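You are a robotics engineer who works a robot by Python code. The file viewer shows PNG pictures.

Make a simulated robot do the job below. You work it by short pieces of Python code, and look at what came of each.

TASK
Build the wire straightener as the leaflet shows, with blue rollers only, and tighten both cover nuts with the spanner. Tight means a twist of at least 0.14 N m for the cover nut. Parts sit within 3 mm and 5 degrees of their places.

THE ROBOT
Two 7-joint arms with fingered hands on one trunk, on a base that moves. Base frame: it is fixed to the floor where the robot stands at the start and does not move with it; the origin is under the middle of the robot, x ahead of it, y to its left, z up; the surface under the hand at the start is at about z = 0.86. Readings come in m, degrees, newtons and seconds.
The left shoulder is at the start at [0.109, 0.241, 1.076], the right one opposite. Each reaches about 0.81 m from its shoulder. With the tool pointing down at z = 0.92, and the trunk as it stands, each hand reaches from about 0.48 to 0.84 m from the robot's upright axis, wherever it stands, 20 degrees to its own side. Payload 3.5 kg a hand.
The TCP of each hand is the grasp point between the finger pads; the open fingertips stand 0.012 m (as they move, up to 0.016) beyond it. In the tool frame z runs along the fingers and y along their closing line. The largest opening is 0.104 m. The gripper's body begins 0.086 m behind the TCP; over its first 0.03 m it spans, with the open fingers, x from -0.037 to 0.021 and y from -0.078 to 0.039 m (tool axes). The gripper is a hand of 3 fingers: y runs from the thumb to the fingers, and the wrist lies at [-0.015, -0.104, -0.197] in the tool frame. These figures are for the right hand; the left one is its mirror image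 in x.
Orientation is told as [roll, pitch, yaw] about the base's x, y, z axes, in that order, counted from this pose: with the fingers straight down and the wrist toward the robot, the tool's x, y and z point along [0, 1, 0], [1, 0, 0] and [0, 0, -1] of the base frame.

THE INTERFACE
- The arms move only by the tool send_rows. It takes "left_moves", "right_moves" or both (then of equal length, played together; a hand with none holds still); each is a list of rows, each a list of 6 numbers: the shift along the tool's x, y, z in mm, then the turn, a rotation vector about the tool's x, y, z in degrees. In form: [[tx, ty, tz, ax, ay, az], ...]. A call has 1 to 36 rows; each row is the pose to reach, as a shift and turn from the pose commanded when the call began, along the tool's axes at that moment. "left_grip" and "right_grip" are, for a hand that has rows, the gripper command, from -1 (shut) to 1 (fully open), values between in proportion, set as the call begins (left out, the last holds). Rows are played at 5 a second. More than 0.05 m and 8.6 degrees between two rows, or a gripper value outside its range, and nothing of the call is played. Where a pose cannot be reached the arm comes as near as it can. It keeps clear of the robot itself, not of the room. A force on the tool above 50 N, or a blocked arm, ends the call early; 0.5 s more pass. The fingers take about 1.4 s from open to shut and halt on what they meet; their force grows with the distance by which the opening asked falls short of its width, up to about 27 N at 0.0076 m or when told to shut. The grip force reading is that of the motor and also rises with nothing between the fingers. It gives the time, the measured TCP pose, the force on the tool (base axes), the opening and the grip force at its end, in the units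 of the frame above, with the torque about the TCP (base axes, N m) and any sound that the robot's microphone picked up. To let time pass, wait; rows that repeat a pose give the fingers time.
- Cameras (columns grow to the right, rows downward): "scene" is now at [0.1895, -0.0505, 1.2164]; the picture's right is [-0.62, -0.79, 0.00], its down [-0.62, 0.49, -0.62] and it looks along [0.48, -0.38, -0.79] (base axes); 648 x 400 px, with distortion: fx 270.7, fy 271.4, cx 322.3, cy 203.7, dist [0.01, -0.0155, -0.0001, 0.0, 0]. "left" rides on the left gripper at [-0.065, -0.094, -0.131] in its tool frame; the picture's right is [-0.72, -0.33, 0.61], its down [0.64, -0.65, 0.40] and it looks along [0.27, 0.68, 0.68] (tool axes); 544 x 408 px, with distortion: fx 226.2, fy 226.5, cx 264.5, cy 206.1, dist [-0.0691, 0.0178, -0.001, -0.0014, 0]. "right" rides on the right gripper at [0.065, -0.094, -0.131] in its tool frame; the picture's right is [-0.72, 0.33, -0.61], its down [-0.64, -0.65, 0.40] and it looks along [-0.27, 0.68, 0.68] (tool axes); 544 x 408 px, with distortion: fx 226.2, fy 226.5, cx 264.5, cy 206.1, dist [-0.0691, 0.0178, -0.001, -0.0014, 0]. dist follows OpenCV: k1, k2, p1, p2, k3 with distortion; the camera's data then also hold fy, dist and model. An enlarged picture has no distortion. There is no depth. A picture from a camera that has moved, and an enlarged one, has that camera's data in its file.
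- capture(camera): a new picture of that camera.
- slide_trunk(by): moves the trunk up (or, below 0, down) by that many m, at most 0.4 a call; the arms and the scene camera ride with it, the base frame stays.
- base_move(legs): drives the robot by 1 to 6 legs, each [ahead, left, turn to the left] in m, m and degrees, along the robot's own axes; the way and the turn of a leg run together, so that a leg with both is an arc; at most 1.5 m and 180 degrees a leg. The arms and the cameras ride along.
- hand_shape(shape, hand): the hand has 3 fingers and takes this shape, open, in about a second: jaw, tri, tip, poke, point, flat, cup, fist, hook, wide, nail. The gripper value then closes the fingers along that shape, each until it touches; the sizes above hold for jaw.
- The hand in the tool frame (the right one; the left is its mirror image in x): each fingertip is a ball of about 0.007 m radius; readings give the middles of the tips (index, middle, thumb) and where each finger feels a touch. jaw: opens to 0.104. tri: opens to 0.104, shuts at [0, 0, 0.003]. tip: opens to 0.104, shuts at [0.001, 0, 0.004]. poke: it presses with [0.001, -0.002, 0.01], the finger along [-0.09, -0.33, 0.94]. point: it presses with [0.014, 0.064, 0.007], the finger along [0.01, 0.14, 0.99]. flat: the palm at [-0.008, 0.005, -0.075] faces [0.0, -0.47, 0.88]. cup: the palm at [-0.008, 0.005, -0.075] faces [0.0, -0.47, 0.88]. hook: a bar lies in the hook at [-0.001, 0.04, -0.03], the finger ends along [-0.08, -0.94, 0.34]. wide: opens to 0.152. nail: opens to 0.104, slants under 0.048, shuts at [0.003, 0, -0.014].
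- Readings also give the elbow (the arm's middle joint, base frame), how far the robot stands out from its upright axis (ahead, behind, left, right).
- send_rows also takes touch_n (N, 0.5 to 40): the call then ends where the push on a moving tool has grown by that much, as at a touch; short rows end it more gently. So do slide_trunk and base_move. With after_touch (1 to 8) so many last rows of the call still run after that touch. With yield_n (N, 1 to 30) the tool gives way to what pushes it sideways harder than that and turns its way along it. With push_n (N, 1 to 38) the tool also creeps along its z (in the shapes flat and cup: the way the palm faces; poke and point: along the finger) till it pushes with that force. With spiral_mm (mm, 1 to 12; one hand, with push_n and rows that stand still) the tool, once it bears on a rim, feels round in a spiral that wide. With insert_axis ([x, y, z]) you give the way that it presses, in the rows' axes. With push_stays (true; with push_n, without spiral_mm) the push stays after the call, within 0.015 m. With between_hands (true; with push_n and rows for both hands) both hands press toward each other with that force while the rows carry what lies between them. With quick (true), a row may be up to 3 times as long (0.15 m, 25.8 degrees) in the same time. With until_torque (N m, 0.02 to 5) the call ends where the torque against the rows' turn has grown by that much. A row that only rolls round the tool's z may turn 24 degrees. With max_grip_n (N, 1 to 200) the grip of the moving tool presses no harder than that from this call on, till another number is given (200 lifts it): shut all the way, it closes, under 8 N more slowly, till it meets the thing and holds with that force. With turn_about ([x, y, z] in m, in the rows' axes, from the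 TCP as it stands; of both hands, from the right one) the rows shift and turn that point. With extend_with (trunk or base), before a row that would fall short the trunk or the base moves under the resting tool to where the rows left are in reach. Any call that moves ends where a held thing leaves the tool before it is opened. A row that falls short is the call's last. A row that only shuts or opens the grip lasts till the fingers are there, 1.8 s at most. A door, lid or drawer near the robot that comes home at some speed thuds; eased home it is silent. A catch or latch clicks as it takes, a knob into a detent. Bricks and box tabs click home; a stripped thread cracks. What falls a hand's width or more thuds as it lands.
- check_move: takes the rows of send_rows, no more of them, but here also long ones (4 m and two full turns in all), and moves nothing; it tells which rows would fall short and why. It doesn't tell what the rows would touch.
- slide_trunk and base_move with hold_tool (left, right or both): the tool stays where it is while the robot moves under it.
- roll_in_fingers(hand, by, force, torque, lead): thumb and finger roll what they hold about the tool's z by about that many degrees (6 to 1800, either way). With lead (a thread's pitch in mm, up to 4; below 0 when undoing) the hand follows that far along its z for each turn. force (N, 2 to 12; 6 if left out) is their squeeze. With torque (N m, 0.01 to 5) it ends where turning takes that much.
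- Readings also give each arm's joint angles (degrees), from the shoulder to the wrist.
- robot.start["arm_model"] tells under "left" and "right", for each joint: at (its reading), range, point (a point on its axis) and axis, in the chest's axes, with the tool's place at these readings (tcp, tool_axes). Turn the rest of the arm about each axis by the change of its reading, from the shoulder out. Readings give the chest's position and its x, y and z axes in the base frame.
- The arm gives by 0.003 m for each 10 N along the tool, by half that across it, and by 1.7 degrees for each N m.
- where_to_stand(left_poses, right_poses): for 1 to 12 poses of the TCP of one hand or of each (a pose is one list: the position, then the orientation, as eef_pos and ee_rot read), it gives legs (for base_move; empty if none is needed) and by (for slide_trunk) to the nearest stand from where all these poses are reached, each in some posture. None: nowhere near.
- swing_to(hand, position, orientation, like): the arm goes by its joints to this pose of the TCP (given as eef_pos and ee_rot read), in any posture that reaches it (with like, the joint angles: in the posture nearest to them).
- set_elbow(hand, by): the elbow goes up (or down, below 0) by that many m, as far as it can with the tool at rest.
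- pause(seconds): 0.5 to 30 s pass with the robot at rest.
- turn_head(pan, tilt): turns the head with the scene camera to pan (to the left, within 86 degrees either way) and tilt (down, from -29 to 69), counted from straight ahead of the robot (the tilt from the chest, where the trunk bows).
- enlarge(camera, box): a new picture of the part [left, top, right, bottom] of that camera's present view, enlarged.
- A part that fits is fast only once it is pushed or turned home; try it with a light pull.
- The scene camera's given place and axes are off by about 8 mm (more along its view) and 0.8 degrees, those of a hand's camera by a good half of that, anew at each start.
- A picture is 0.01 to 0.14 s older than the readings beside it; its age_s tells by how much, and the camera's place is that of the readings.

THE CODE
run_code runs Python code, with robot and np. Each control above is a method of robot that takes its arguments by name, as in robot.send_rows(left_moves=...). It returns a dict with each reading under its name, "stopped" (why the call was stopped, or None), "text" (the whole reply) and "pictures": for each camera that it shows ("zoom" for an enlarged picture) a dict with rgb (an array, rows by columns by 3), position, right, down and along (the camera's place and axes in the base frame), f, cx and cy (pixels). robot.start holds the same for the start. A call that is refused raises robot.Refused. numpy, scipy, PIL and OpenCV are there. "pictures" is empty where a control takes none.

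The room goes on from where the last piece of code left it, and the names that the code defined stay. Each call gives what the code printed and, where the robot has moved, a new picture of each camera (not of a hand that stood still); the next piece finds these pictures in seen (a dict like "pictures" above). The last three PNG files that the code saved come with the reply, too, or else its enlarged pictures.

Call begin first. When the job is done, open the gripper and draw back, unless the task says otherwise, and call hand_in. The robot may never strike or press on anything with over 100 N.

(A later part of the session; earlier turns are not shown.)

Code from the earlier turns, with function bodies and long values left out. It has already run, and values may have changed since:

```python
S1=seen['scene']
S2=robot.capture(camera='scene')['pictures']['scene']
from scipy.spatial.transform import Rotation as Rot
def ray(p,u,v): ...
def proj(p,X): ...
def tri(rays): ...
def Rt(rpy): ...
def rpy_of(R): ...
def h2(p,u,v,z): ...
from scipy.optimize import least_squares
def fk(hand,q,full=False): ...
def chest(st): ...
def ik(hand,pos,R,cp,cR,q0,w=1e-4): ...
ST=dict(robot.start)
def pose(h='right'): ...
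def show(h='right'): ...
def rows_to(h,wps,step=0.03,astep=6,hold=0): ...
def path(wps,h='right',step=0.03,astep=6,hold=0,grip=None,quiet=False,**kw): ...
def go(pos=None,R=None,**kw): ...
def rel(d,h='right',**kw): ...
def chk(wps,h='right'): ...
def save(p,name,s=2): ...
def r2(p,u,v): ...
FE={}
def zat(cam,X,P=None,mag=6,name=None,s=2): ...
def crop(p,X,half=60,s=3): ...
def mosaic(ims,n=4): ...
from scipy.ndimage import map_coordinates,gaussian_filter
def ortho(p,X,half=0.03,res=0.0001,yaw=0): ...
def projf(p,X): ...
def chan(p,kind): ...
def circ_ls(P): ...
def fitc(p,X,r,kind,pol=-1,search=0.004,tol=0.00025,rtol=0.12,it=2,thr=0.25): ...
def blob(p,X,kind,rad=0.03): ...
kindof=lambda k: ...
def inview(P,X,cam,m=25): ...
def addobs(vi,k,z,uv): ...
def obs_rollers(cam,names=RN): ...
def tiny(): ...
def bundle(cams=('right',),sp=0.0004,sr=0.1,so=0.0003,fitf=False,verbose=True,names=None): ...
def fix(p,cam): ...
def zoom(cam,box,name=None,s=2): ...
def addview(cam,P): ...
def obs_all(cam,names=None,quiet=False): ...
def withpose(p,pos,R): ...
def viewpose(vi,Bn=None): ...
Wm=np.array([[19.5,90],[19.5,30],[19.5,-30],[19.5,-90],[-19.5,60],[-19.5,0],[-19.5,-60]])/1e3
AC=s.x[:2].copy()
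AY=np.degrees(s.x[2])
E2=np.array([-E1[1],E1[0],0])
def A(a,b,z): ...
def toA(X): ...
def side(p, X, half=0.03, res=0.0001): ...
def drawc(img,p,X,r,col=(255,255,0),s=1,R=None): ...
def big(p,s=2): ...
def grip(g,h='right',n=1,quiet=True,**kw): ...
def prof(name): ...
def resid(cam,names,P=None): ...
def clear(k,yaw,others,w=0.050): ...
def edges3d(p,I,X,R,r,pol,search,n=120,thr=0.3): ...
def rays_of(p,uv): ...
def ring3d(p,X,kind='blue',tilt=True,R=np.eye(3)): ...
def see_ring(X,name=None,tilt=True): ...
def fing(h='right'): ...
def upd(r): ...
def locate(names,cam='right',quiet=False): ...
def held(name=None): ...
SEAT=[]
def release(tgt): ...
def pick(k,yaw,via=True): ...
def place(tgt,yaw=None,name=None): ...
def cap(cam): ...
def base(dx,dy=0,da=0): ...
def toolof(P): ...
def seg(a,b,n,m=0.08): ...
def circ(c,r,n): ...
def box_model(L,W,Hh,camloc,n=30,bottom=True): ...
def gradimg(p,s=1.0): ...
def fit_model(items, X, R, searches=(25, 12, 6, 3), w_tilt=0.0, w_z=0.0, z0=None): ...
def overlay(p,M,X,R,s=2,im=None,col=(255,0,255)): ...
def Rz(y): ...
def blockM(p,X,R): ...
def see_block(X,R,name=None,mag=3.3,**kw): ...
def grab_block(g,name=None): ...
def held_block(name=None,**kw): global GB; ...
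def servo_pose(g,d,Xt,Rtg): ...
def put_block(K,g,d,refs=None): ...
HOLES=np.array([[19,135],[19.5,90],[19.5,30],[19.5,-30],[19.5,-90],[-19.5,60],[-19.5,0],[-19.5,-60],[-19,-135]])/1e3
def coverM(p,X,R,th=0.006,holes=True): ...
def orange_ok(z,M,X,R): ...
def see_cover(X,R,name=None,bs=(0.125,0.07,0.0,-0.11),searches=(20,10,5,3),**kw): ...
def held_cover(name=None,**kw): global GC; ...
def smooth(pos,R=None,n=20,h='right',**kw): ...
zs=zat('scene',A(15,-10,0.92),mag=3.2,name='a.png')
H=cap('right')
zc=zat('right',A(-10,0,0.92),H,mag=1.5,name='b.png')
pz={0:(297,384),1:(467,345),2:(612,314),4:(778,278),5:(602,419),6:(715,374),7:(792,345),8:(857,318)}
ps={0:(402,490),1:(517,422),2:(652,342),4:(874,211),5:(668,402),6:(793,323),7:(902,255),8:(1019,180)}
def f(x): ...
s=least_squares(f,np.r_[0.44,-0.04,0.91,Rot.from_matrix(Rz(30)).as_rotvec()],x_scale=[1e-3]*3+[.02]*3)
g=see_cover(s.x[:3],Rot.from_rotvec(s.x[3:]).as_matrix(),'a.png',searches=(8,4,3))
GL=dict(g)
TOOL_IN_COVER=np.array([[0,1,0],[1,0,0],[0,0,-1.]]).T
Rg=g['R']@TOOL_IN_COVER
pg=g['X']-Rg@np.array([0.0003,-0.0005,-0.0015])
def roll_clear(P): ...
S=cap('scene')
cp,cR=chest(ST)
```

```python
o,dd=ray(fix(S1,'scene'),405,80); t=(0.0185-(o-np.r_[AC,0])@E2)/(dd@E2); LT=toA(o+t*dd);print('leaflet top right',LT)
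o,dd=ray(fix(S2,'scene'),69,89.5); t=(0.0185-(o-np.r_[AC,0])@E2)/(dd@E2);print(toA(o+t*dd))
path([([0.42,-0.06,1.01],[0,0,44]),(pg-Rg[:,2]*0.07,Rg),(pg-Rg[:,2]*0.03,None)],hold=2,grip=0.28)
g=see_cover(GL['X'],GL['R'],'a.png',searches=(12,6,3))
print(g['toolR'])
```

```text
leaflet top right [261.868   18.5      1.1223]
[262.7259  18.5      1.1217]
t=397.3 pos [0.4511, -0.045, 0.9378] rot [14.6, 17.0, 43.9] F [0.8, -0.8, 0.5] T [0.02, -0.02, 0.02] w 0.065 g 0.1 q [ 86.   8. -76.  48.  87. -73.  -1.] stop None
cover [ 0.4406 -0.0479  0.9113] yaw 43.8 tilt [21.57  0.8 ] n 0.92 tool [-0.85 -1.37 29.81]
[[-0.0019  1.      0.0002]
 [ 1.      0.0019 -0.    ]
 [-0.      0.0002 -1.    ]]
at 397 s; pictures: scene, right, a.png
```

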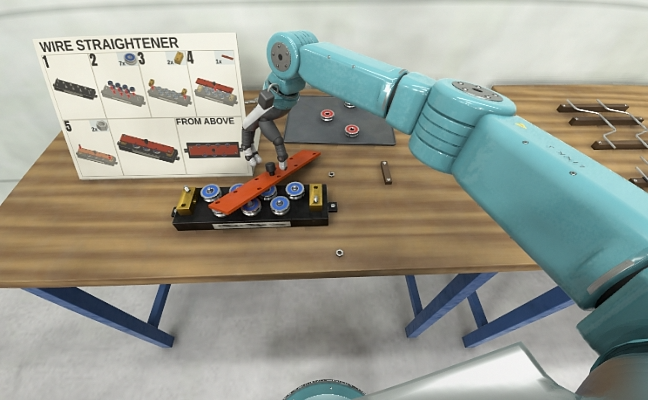

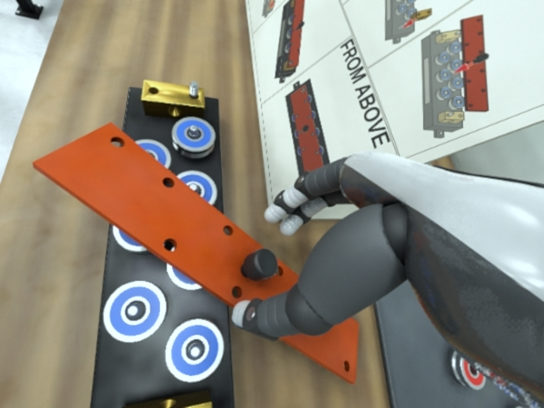

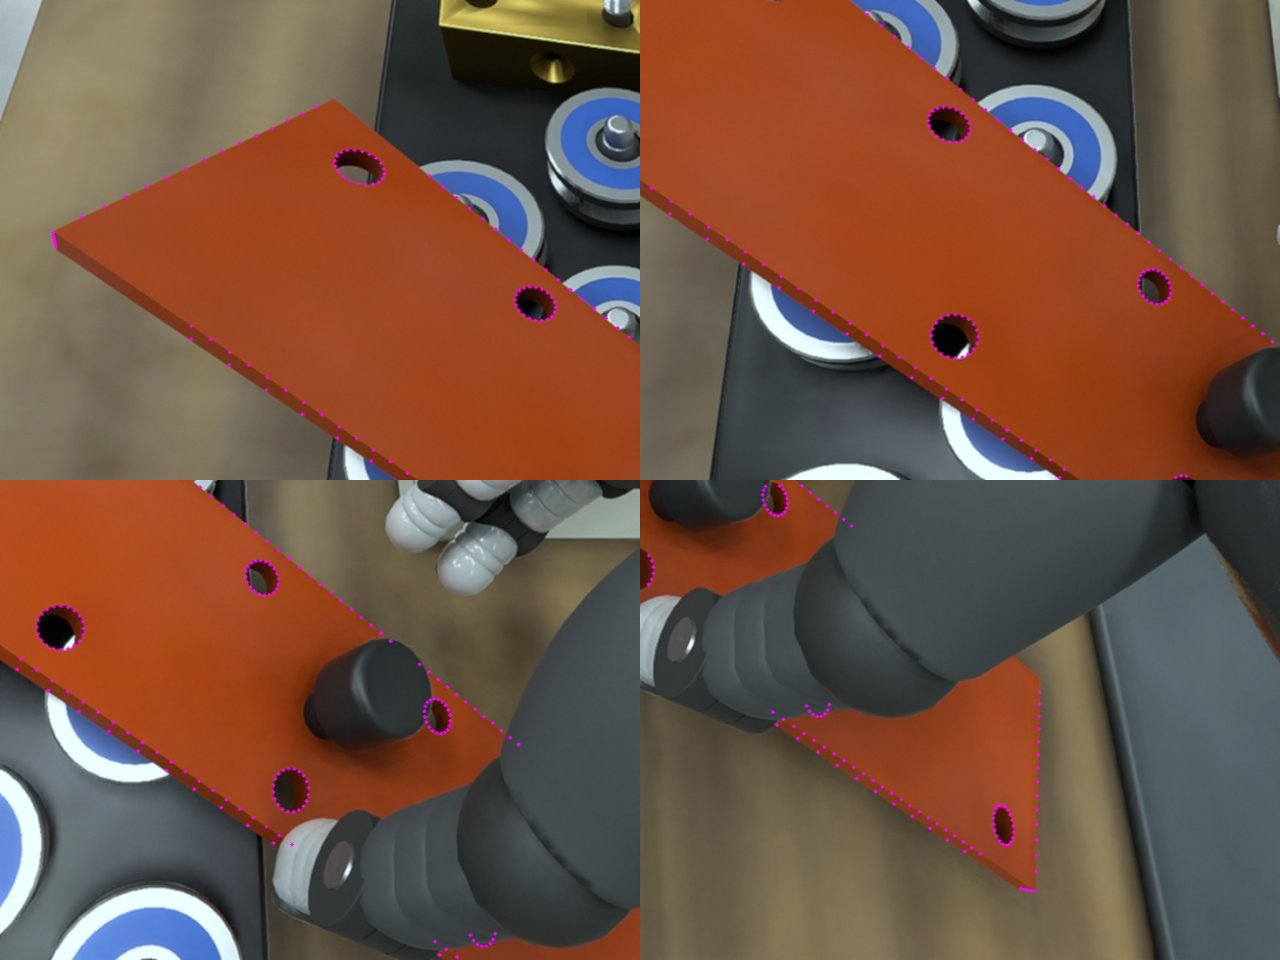

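```python
p,R=pose(); want=np.array([0.0,-0.0008,-0.0012])
dl=g['tR']@(g['tool']-want)
r=path([(p+dl-R[:,2]*0.027,None),(p+dl,None)],step=0.003,touch_n=2.5,hold=1);fing()
g=see_cover(g['X'],g['R'],None,searches=(8,4,3))
zat('right',g['X'],mag=3,name='a.png');zat('scene',g['X'],mag=6,name='b.png')
```

```text
t=399.9 pos [0.4406, -0.0484, 0.909] rot [14.6, 17.0, 43.9] F [-0.2, -0.1, 0.4] T [-0.01, 0.0, 0.01] w 0.065 g 0.1 q [ 83.  10. -76.  53.  85. -70.   1.] stop None
tips [[0.0092, 0.04, 0.0049], [-0.0086, 0.0397, 0.004], [0.0001, -0.0409, 0.0033]] touch None
cover [ 0.4418 -0.0481  0.9108] yaw 43.84 tilt [21.59  0.94] n 0.88 tool [ 1.   -0.76 -1.38]
at 400 s; pictures: scene, right, a.png, b.png
```

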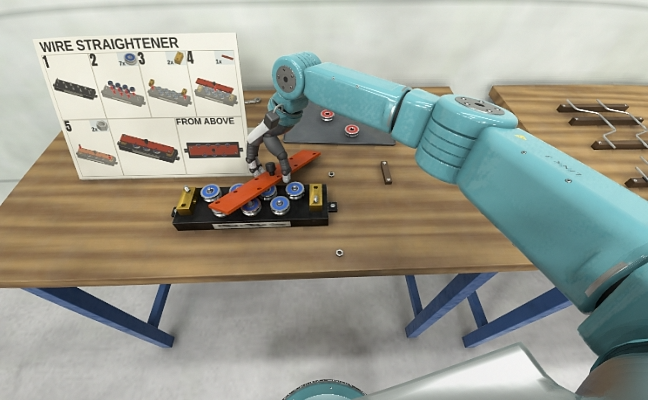

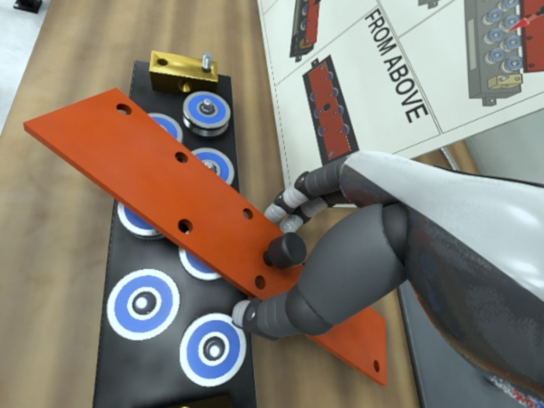

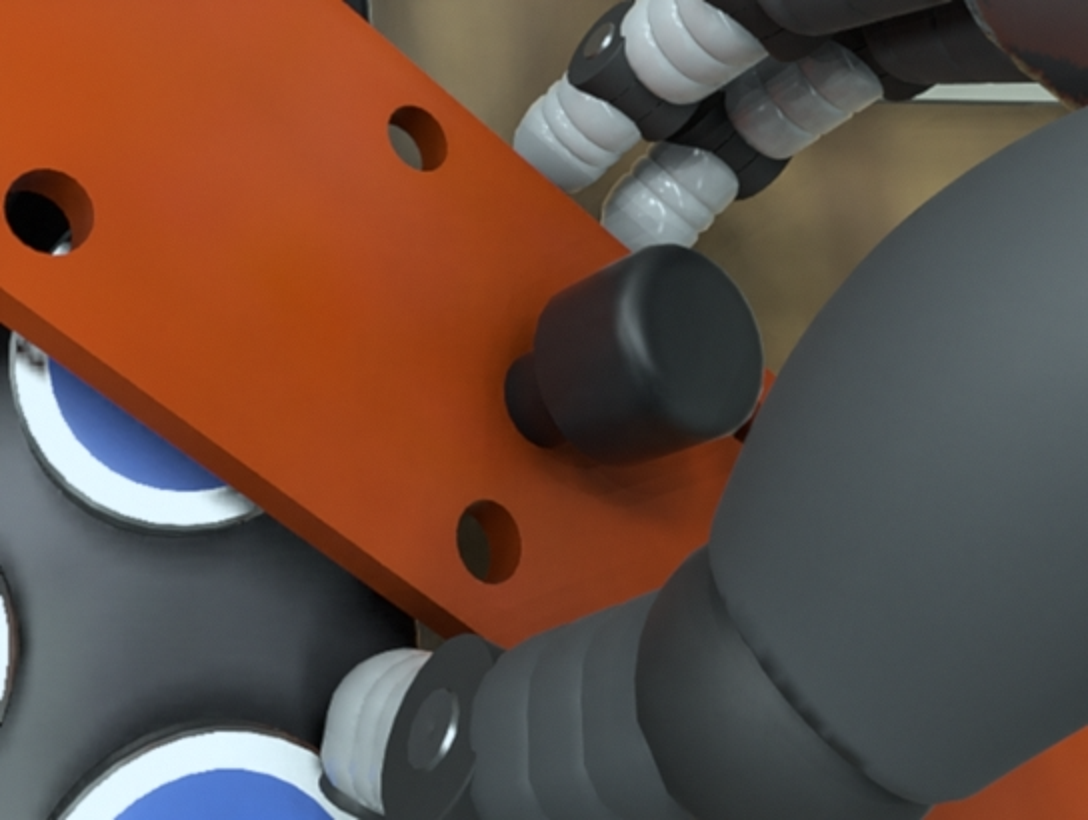

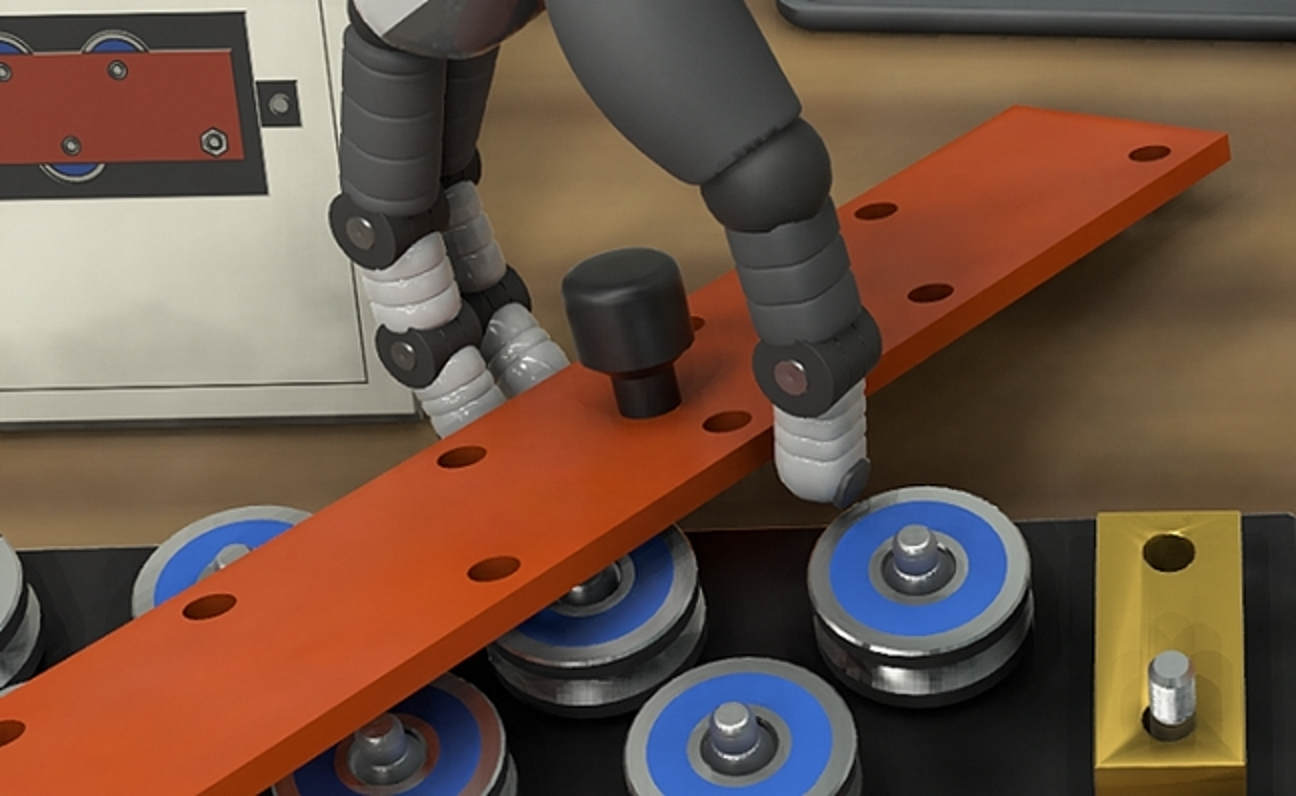

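```python
grip(-1,max_grip_n=17);grip(-1,n=6,quiet=False);fing()
GC=see_cover(g['X'],g['R'],None,searches=(10,5,3));print(np.degrees(Rot.from_matrix(GC['toolR']@TOOL_IN_COVER).as_rotvec()))
def rep():
    g=held_cover('a.png');print('in-hand rot',np.degrees(Rot.from_matrix(g['toolR']@TOOL_IN_COVER).as_rotvec()).round(2));fing();return g
rel([0,0,0.010],step=0.0015,hold=3);g=rep()
```

```text
t=402.6 pos [0.4406, -0.0484, 0.9089] rot [14.6, 17.0, 43.9] F [0.4, -0.1, 0.4] T [-0.05, 0.01, -0.02] w 0.0514 g 16.7 q [ 83.  10. -76.  53.  85. -70.   1.] stop None
tips [[0.0096, 0.0327, 0.0038], [-0.009, 0.0329, 0.0041], [-0.0001, -0.0339, 0.0023]] touch [[0.009, 0.0297, 0.0046], [-0.009, 0.0296, 0.0046], [-0.0001, -0.0291, 0.0026]]
cover [ 0.4419 -0.0481  0.9108] yaw 43.81 tilt [21.52  0.8 ] n 0.89 tool [ 1.02 -0.75 -1.55]
[-0.119   0.0394  0.0372]
t=404.7 pos [0.4405, -0.0487, 0.9199] rot [14.7, 17.0, 43.9] F [0.3, -0.4, -7.1] T [-0.02, 0.01, 0.02] w 0.0511 g 17.1 q [ 84.  10. -76.  54.  85. -71.   2.] stop None
cover [ 0.4412 -0.0482  0.9203] yaw 44.47 tilt [23.25 -1.47] n 0.86 tool [ 0.   -0.33 -0.33]
in-hand rot [-0.14  2.85 -0.59]
tips [[0.0096, 0.0327, 0.0038], [-0.0087, 0.0336, 0.0045], [-0.0008, -0.0338, 0.0031]] touch [[0.0081, 0.0289, 0.0038], [-0.0093, 0.0292, 0.0038], [-0.0008, -0.0288, 0.0025]]
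at 405 s; pictures: scene, right, a.png
```

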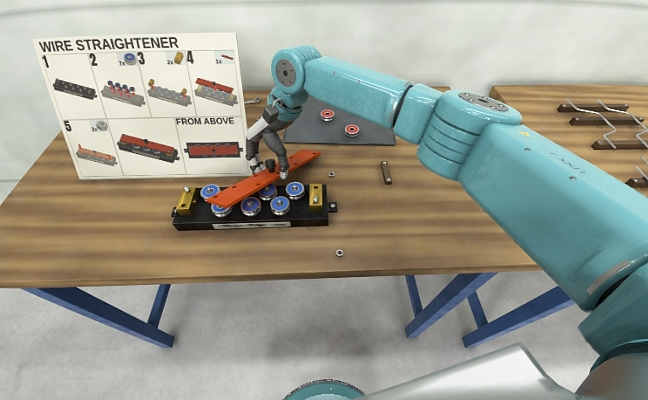

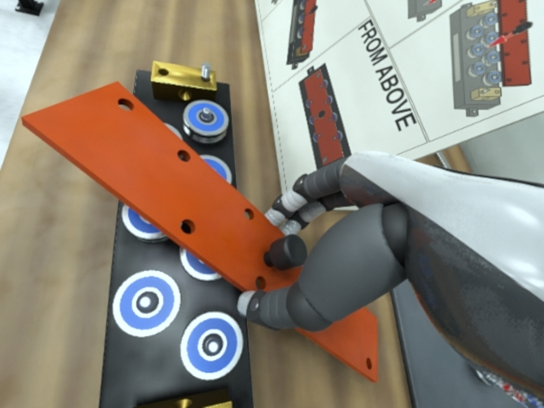

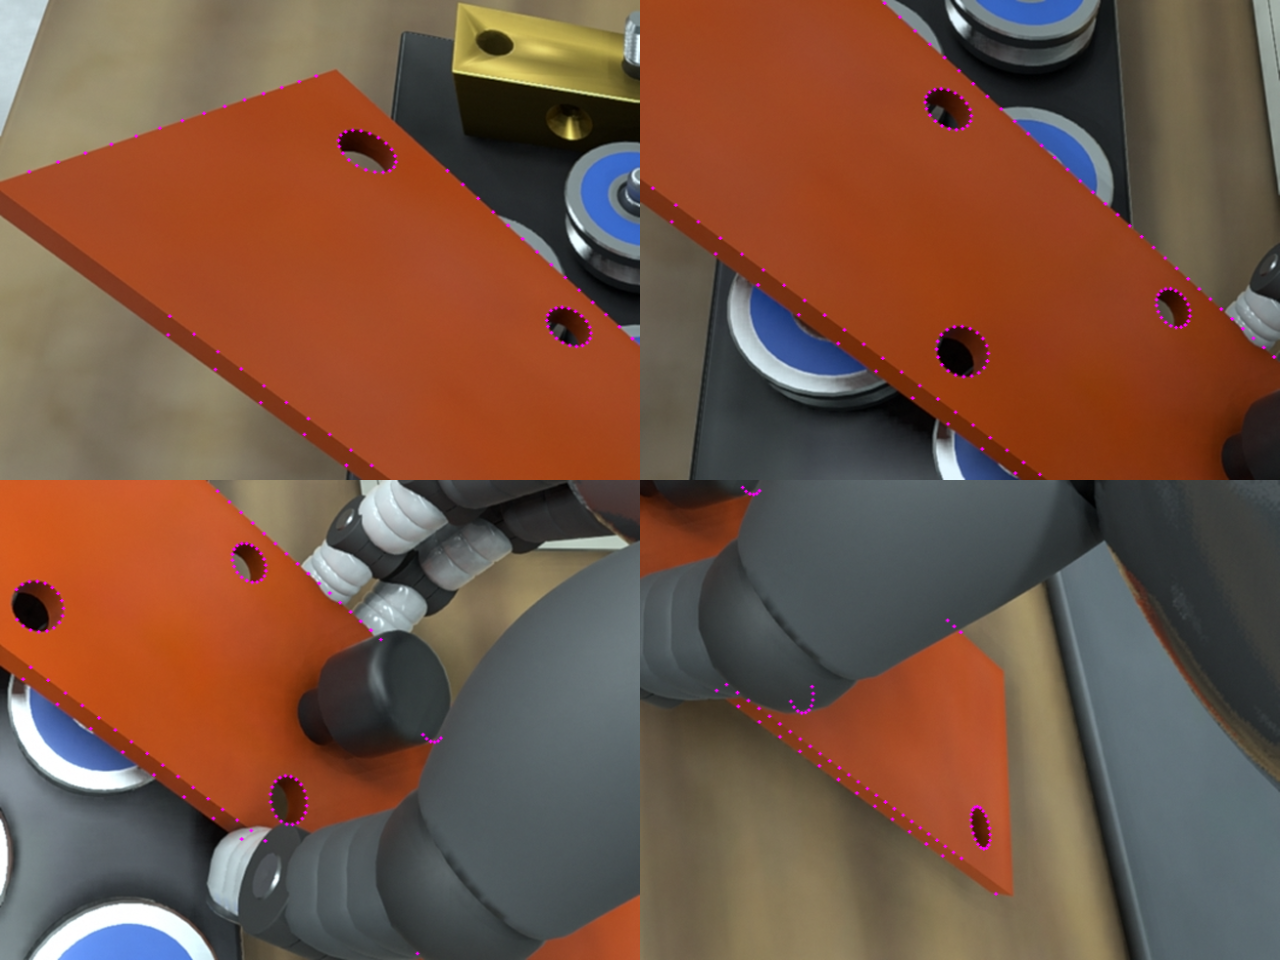

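```python
p,R=pose()
smooth([p[0],p[1],0.931],[6,8,44],n=16,hold=4);g=rep()
assert g['n']>0.5
smooth([p[0],p[1],0.941],[-1,0,44],n=16,hold=4);g=rep()
```

```text
t=408.8 pos [0.4423, -0.0487, 0.9297] rot [5.8, 8.2, 43.7] F [-0.2, 0.6, -8.2] T [-0.02, 0.01, -0.05] w 0.0508 g 16.6 q [ 83.  18. -78.  72.  75. -64.  11.] stop None
cover [ 0.4419 -0.0476  0.9294] yaw 43.76 tilt [10.05  1.06] n 0.87 tool [ 1.13 -0.43 -0.06]
in-hand rot [-0.12  0.48  0.01]
tips [[0.0096, 0.0327, 0.0038], [-0.0094, 0.0328, 0.0049], [0.0003, -0.0338, 0.003]] touch [[0.0091, 0.0283, 0.0035], [-0.0089, 0.0293, 0.0039], [0.0005, -0.0286, 0.003]]
t=412.9 pos [0.4391, -0.0477, 0.9417] rot [-0.8, -0.3, 44.2] F [-0.3, -0.3, -8.0] T [0.01, 0.02, 0.01] w 0.0506 g 17.3 q [ 83.  24. -80.  86.  64. -58.  19.] stop None
cover [ 0.4393 -0.0463  0.9416] yaw 44.16 tilt [-0.74 -0.15] n 0.87 tool [ 1.26 -0.52  0.19]
in-hand rot [-0.3   0.39  0.03]
tips [[0.0104, 0.0334, 0.004], [-0.0094, 0.0328, 0.0049], [0.0003, -0.0338, 0.003]] touch [[0.0102, 0.0285, 0.0036], [-0.009, 0.0287, 0.004], [0.0006, -0.0293, 0.0032]]
at 413 s; pictures: scene, right, a.png
```

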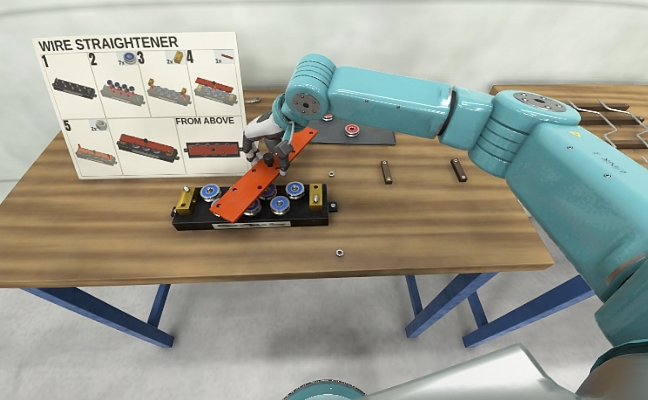

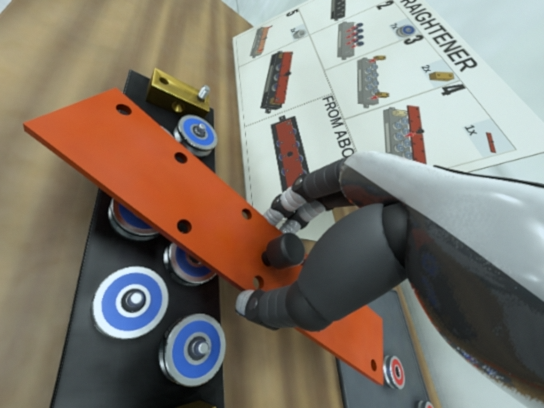

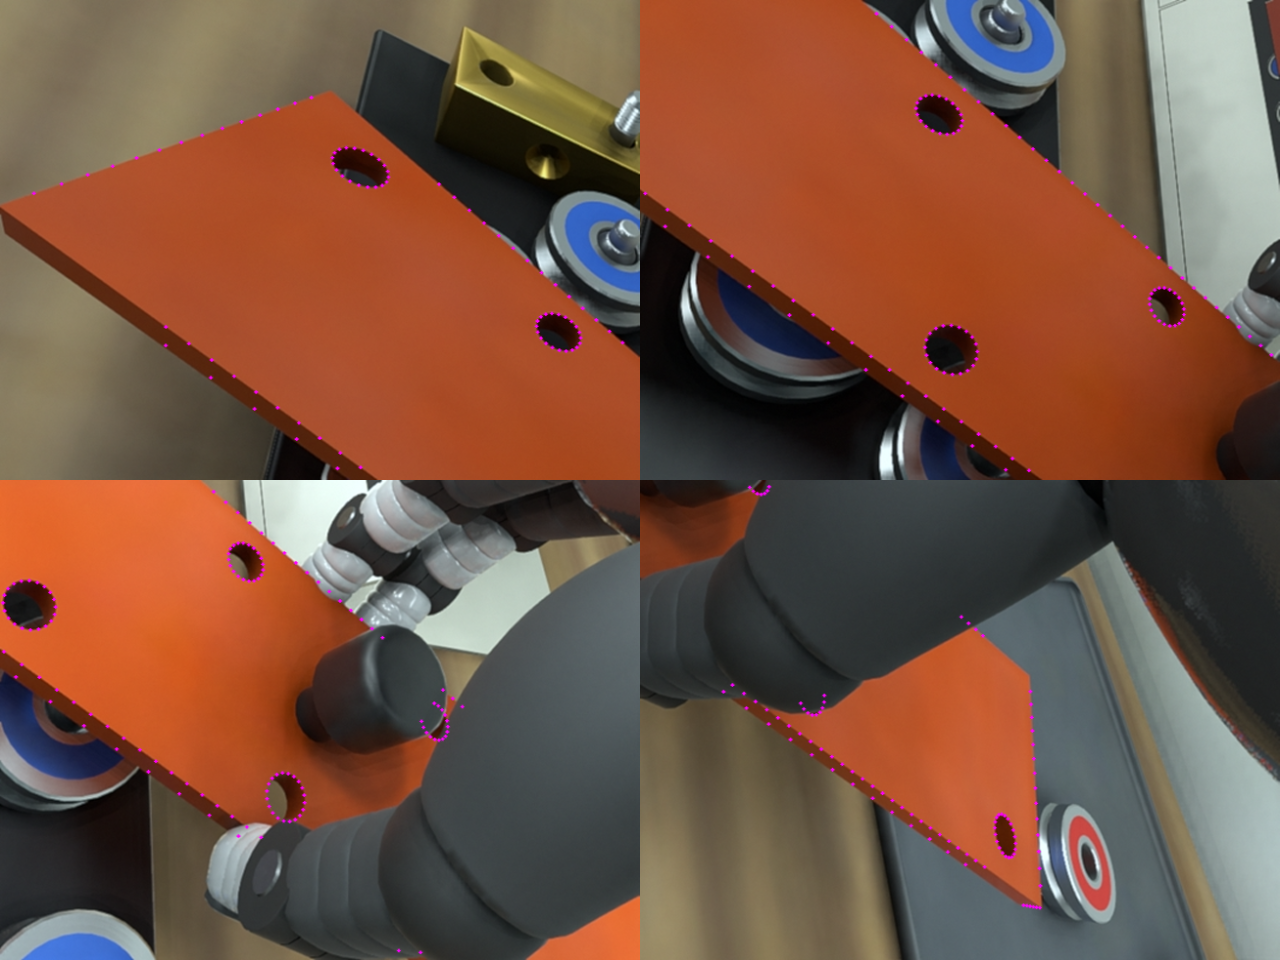

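```python
smooth([0.395,-0.003,0.945],[-0.3,0,15],n=16,hold=2);g=rep()
assert g['n']>0.5 and g['tool'][2]<0.002 and np.abs(g['tilt']).max()<3.5
smooth([0.3912,0.003,0.945],[0,0,AY],n=16,hold=4);g=rep()
def locate2(cover=None,name=None):
    P=cap('right'); o=P['position']; D=[];ims=[]
    for k in SEAT:
        if not inview(P,FE[k],'right',10): continue
        z=zat('right',FE[k],P,mag=4); I=gaussian_filter(chan(z,'blue'),0.8); D.append([k,z,I])
    d=np.zeros(3)
    for search in (0.003,0.0012,0.0006):
        E=[]
        for k,z,I in D:
            if (I>35).sum()<200: continue
            for r,pol in((0.01595,-1),(0.00902,1)):
                uv=edges3d(z,I,FE[k]-d,np.eye(3),r,pol,search,n=90,thr=0.5)
                if not len(uv): continue
                rays=rays_of(z,uv); ok=map_coordinates(I,[uv[:,1],uv[:,0]],order=1)>5
                if cover is not None:
                    n=cover['R'][:,2]
                    for dz in(0,-0.005):
                        Q=(o+rays*(((cover['X']+dz*n-o)@n)/(rays@n))[:,None]-cover['X'])@cover['R']
                        ok&=~((np.abs(Q[:,0])<0.030)&(np.abs(Q[:,1])<0.151))
                if ok.sum()>3: E.append((k,rays[ok],r))
        def f(x):
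            out=[]
            for k,rays,r in E:
                C=FE[k]-x; Q=o+rays*((C[2]-o[2])/rays[:,2])[:,None]; out.append((np.linalg.norm(Q-C,axis=1)-r)*1e3)
            return np.r_[np.concatenate(out),x*300]
        s=least_squares(f,d,loss='cauchy',f_scale=0.5 if search>0.002 else 0.2,x_scale=1e-3); d=s.x
    print('locate2',(d*1e3).round(2),'inliers',(np.abs(s.fun)<0.4).sum(),'of',len(s.fun),sorted({e[0] for e in E}))
    return d
d=locate2(g);print('err',(toA(g['X']+d)),g['yaw']-AY)
zat('scene',A(0,0,0.92),mag=3.5,name='b.png')
```

```text
t=416.6 pos [0.3951, -0.004, 0.944] rot [-0.3, 0.0, 15.1] F [-0.3, 0.1, -8.1] T [0.0, 0.03, 0.02] w 0.0501 g 17.0 q [ 82.  15. -82.  96.  42. -80.  65.] stop None
cover [ 0.3956 -0.0035  0.9427] yaw 15.69 tilt [0.   0.08] n 0.86 tool [ 0.52 -0.5   0.42]
in-hand rot [-0.01  0.24 -0.48]
tips [[0.0091, 0.0328, 0.0043], [-0.0094, 0.0328, 0.0049], [-0.0009, -0.0338, 0.0031]] touch [[0.0089, 0.0295, 0.0039], [-0.0091, 0.0292, 0.0038], [-0.0011, -0.0287, 0.0035]]
t=420.7 pos [0.3908, 0.0025, 0.9461] rot [-0.2, -0.3, -13.4] F [-0.3, -0.1, -7.7] T [-0.01, 0.02, -0.01] w 0.0508 g 16.8 q [  81.    5.  -81.   90.   36. -100.   90.] stop None
cover [0.3898 0.0039 0.9442] yaw -13.27 tilt [-0.37 -0.36] n 0.85 tool [ 0.71 -0.57  0.52]
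in-hand rot [-0.13  0.64 -0.18]
tips [[0.0091, 0.0328, 0.0043], [-0.0094, 0.0328, 0.0049], [0.0004, -0.0345, 0.0032]] touch [[0.0089, 0.0291, 0.004], [-0.0087, 0.0281, 0.0036], [0.0005, -0.0292, 0.0034]]
locate2 [ 0.47 -0.02  0.48] inliers 258 of 258 ['BwN0', 'BwN1', 'BwN2']
err [-0.3949 -0.5175  0.9447] 0.10914853877978281
at 421 s; pictures: scene, right, a.png, b.png
```

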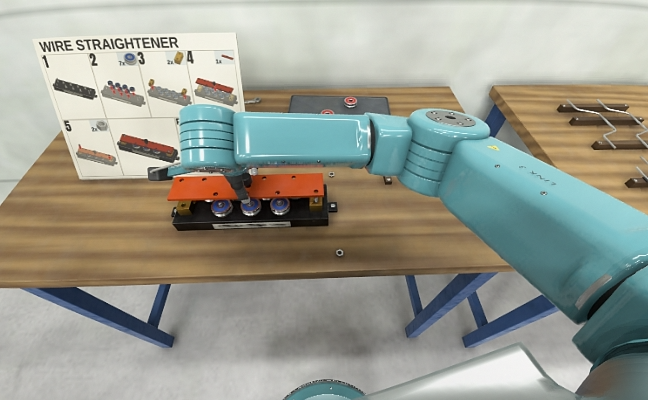

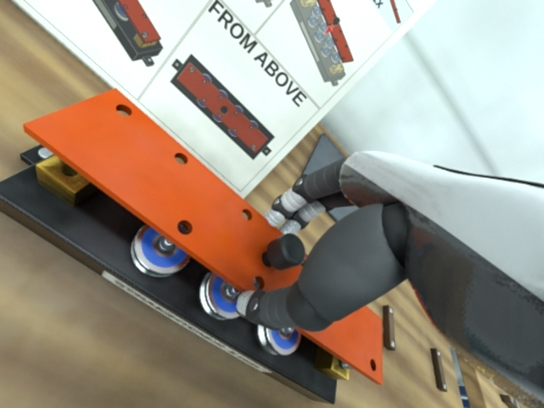

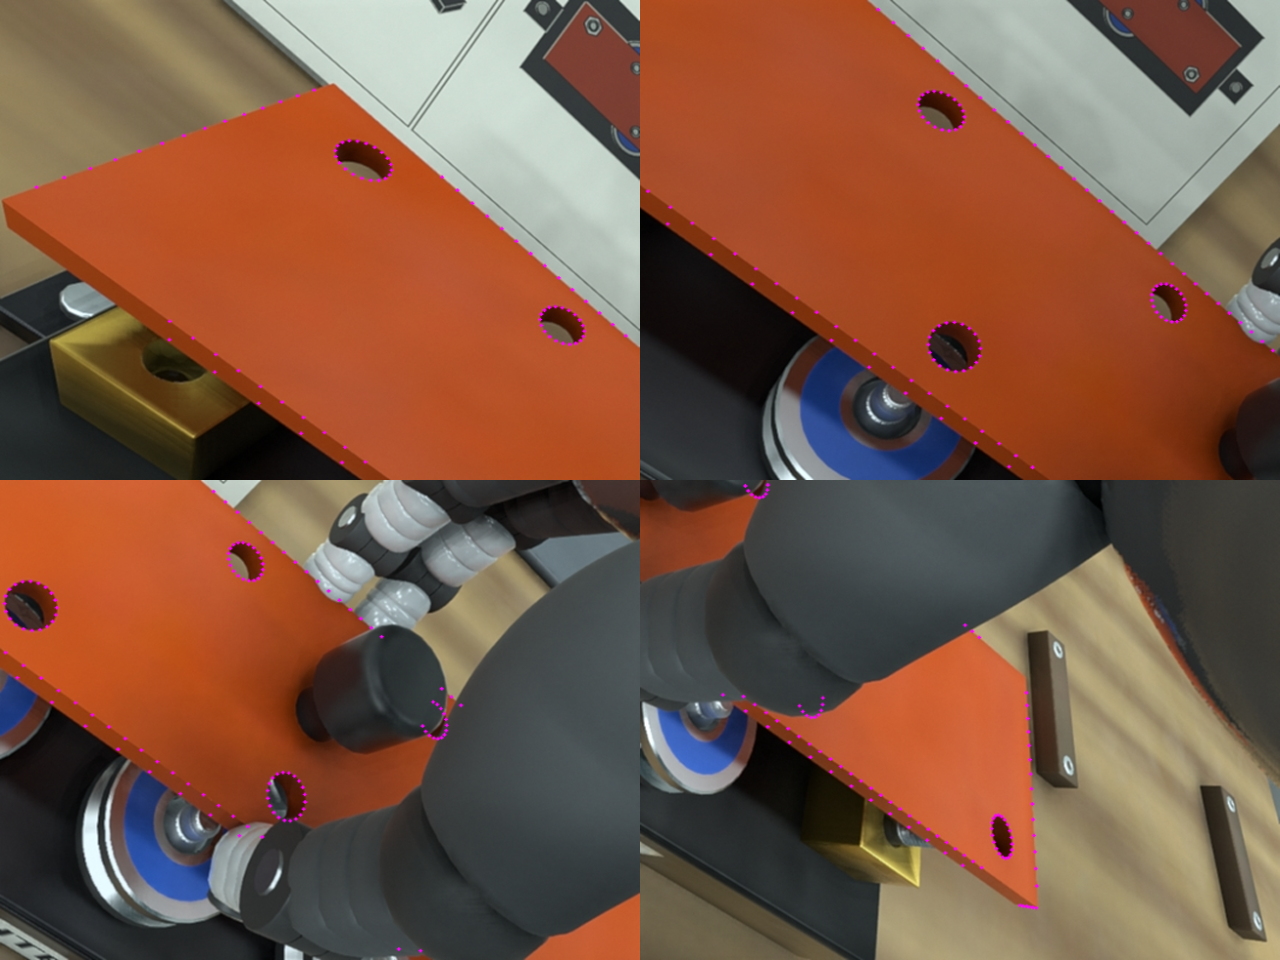

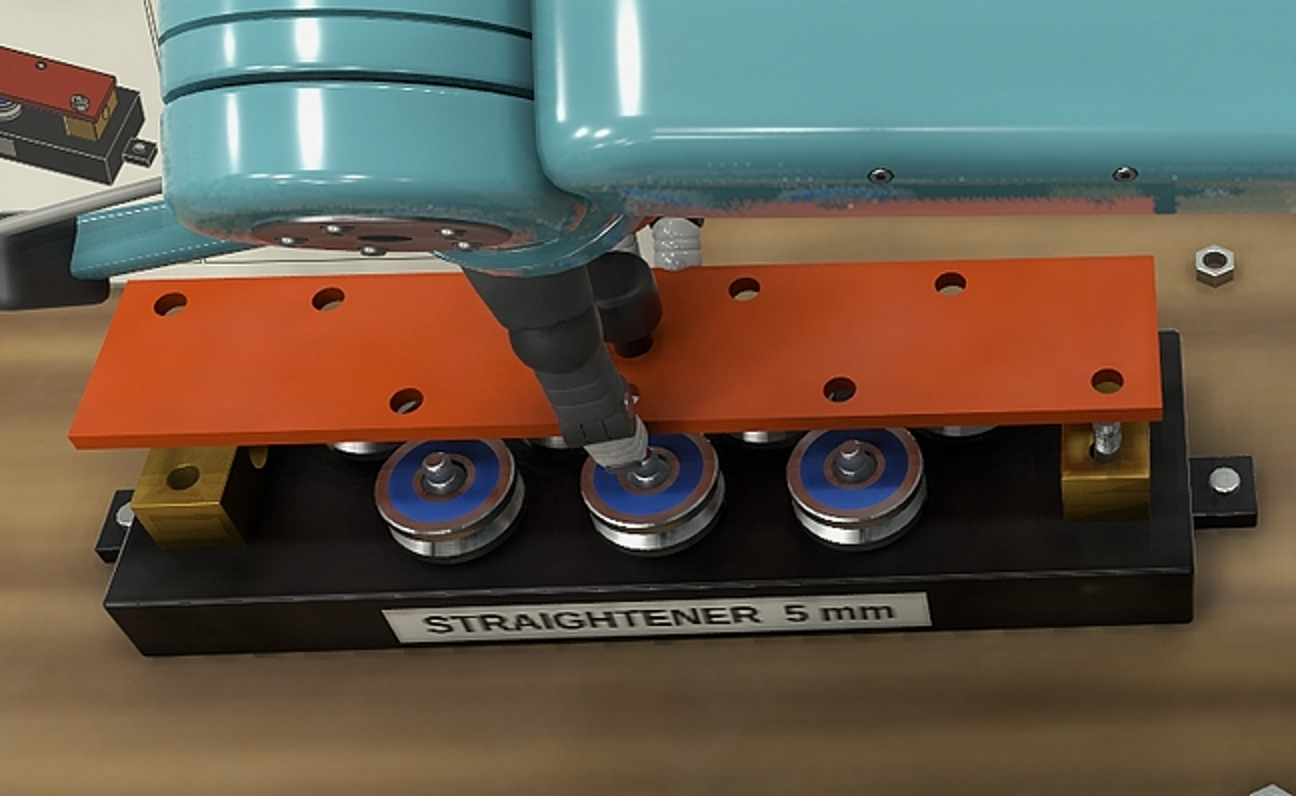

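```python
def cov_err(name=None):
    g=held_cover(name); d=locate2(g)
    print('centre',toA(g['X']+d).round(4),'L hole',toA(g['X']+d+g['R']@[0.019,0.135,0]).round(4),'R hole',toA(g['X']+d+g['R']@[-0.019,-0.135,0]).round(4)); return g,d
p,R=pose()
go(p+(A(0,0,0.9352)-(g['X']+d)),R,step=0.0015,hold=3)
g,d=cov_err()
e=toA(g['X']+d)
if np.hypot(e[0],e[1])<1.2 and abs(g['yaw']-AY)<0.4:
    p,R=pose(); p1=p+(A(0,0,0.934)-(g['X']+d))
    r=path([(p1,R),(p1-[0,0,0.009],None)],step=0.001,hold=2,touch_n=4)
    g,d=cov_err('a.png');fing()
zat('scene',A(0,0,0.92),mag=3.5,name='b.png')
```

```text
t=422.8 pos [0.3905, 0.0046, 0.9358] rot [-0.2, -0.3, -13.5] F [0.0, 0.1, -8.0] T [0.02, 0.01, 0.04] w 0.0508 g 17.0 q [ 80.   4. -82.  89.  35. -99.  90.] stop None
cover [0.3911 0.0045 0.9361] yaw -13.3 tilt [-0.57 -0.37] n 0.85 tool [ 0.7  -0.55  0.56]
locate2 [-0.72 -0.19 -1.31] inliers 186 of 186 ['BwN0', 'BwN1', 'BwN2']
centre [-0.3437 -0.1298  0.9348] L hole [ 18.4599 134.8914   0.9361] R hole [ -19.1472 -135.151     0.9335]
t=425.4 pos [0.3927, 0.0039, 0.9266] rot [-0.2, -0.3, -13.5] F [-0.2, 0.0, -7.8] T [0.0, -0.02, -0.01] w 0.0508 g 16.6 q [ 80.   4. -83.  88.  35. -97.  91.] stop None
cover [0.3909 0.004  0.9261] yaw -13.38 tilt [-0.64 -0.59] n 0.84 tool [ 0.69 -0.57  0.64]
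locate2 [ 0.19  0.47 -0.8 ] inliers 149 of 149 ['BwN0', 'BwN1', 'BwN2']
centre [0.3106 0.177  0.9253] L hole [ 19.2989 135.1659   0.9271] R hole [ -18.6777 -134.8119    0.9234]
tips [[0.0091, 0.0328, 0.0043], [-0.0094, 0.0328, 0.0049], [0.0004, -0.0345, 0.0032]] touch [[0.0092, 0.0283, 0.0029], [-0.0091, 0.0285, 0.0042], [0.0004, -0.0287, 0.0023]]
at 425 s; pictures: scene, right, a.png, b.png
```

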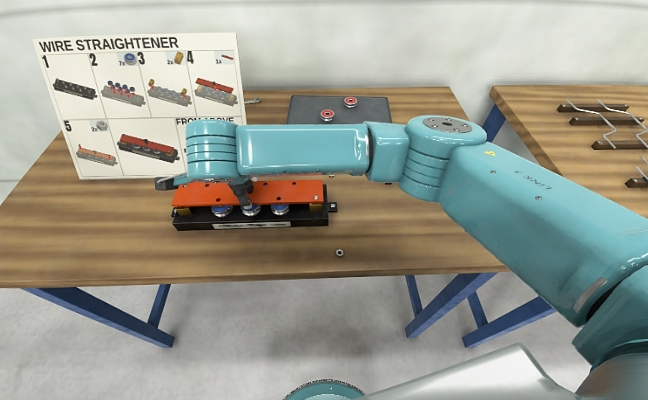

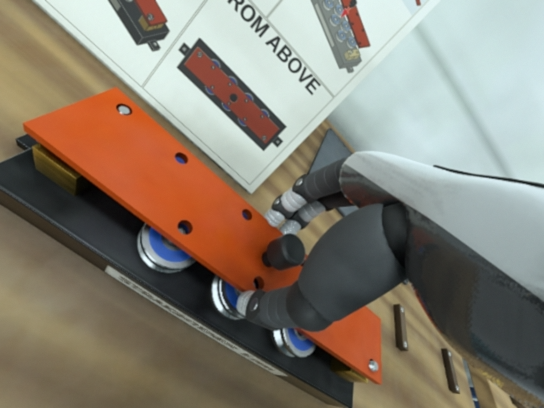

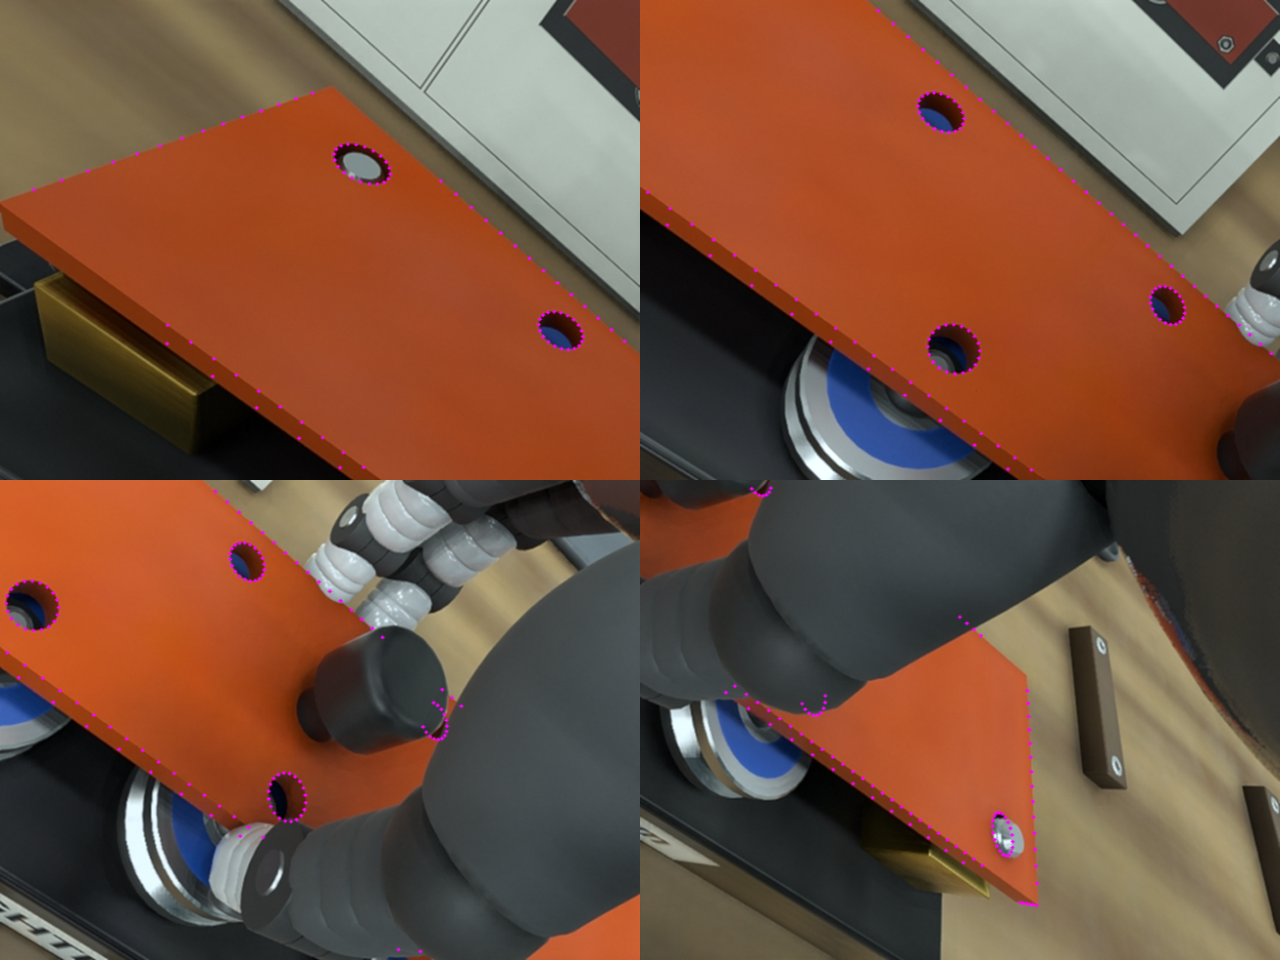

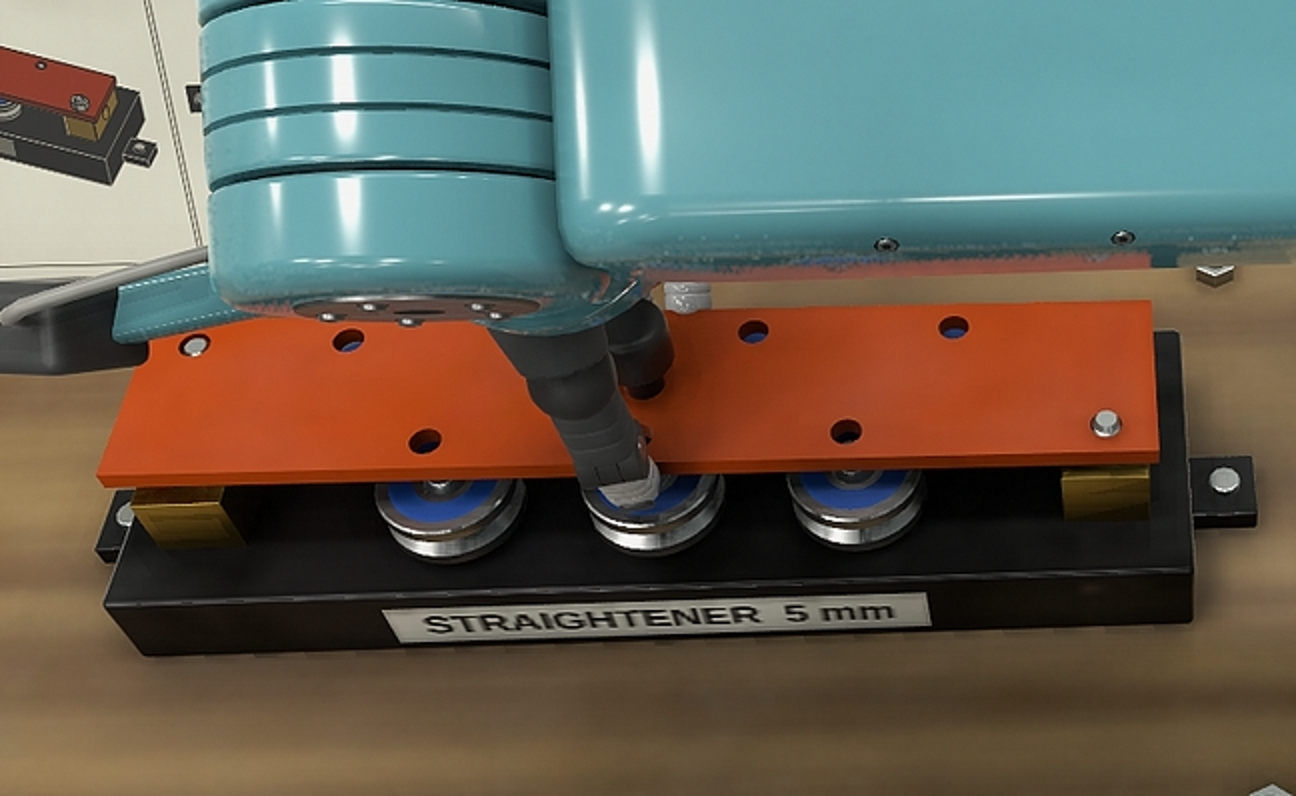

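```python
r=rel([0,0,-0.007],step=0.0008,touch_n=3);fing()
g,d=cov_err()
grip(0.24);grip(0.24,n=3,quiet=False);print([l for l in ST['text'].split('\n') if 'sound' in l or 'heard' in l])
rel([0,0,0.045],step=0.008,hold=1)
g=see_cover(A(0,0,0.917),Rz(AY),'a.png');d=locate2(g)
print('centre',toA(g['X']+d).round(4),'L hole',toA(g['X']+d+g['R']@[0.019,0.135,0]).round(4),'R hole',toA(g['X']+d+g['R']@[-0.019,-0.135,0]).round(4))
go([0.36,-0.25,1.02],[0,0,0])
zat('scene',A(0,0,0.91),mag=3.5,name='b.png')
```

```text
t=428.0 pos [0.3924, 0.003, 0.9209] rot [-0.2, -0.2, -13.5] F [0.1, 0.3, -6.4] T [0.01, 0.03, -0.02] w 0.0506 g 17.0 q [ 79.   4. -83.  88.  34. -97.  91.] stop stopped in row 9 (right hand): the force on the tool changed by as much as was asked; the commanded pose now lies on the row's line, as far along as the tool got
tips [[0.0091, 0.0328, 0.0043], [-0.0094, 0.0328, 0.0049], [-0.0003, -0.0354, 0.0027]] touch [[0.0091, 0.0279, 0.0039], [-0.0089, 0.0278, 0.0045], [0.0002, -0.0302, 0.0041]]
cover [0.3909 0.0061 0.9197] yaw -13.6 tilt [-0.58  0.71] n 0.8 tool [ 1.   -1.08  0.62]
locate2 [ 0.04 -1.14  0.06] inliers 105 of 111 ['BwN0', 'BwN1', 'BwN2']
centre [-0.0019  0.6115  0.9197] L hole [ 19.5459 135.5291   0.9187] R hole [ -19.5496 -134.3061    0.9208]
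t=429.9 pos [0.392, 0.0033, 0.9208] rot [-0.2, -0.3, -13.4] F [-0.2, 0.2, 0.2] T [0.01, 0.02, 0.0] w 0.0653 g 0.1 q [ 79.   4. -83.  88.  34. -97.  91.] stop None
[]
t=431.6 pos [0.3914, 0.0036, 0.9655] rot [-0.2, -0.3, -13.4] F [0.2, -0.5, -0.2] T [-0.01, 0.02, 0.0] w 0.0653 g 0.1 q [  83.    4.  -79.   90.   37. -101.   89.] stop None
cover [0.3887 0.0056 0.9195] yaw -13.27 tilt [-3.29  0.56] n 0.54 tool [ 0.67 -2.86 46.21]
locate2 [-0.15 -0.78 -0.88] inliers 72 of 73 ['BwF1', 'BwN0', 'BwN1', 'BwN2']
centre [-2.2289 -0.0778  0.9187] L hole [ 16.4601 134.9561   0.9203] R hole [ -20.9179 -135.1116    0.917 ]
t=434.0 pos [0.3613, -0.2483, 1.0211] rot [0.0, 0.0, 0.0] F [0.5, 0.5, 0.5] T [0.01, 0.01, 0.01] w 0.0653 g 0.0 q [ 82.  56. -67. 123.  55. -86.  62.] stop None
at 434 s; pictures: scene, right, a.png, b.png
```

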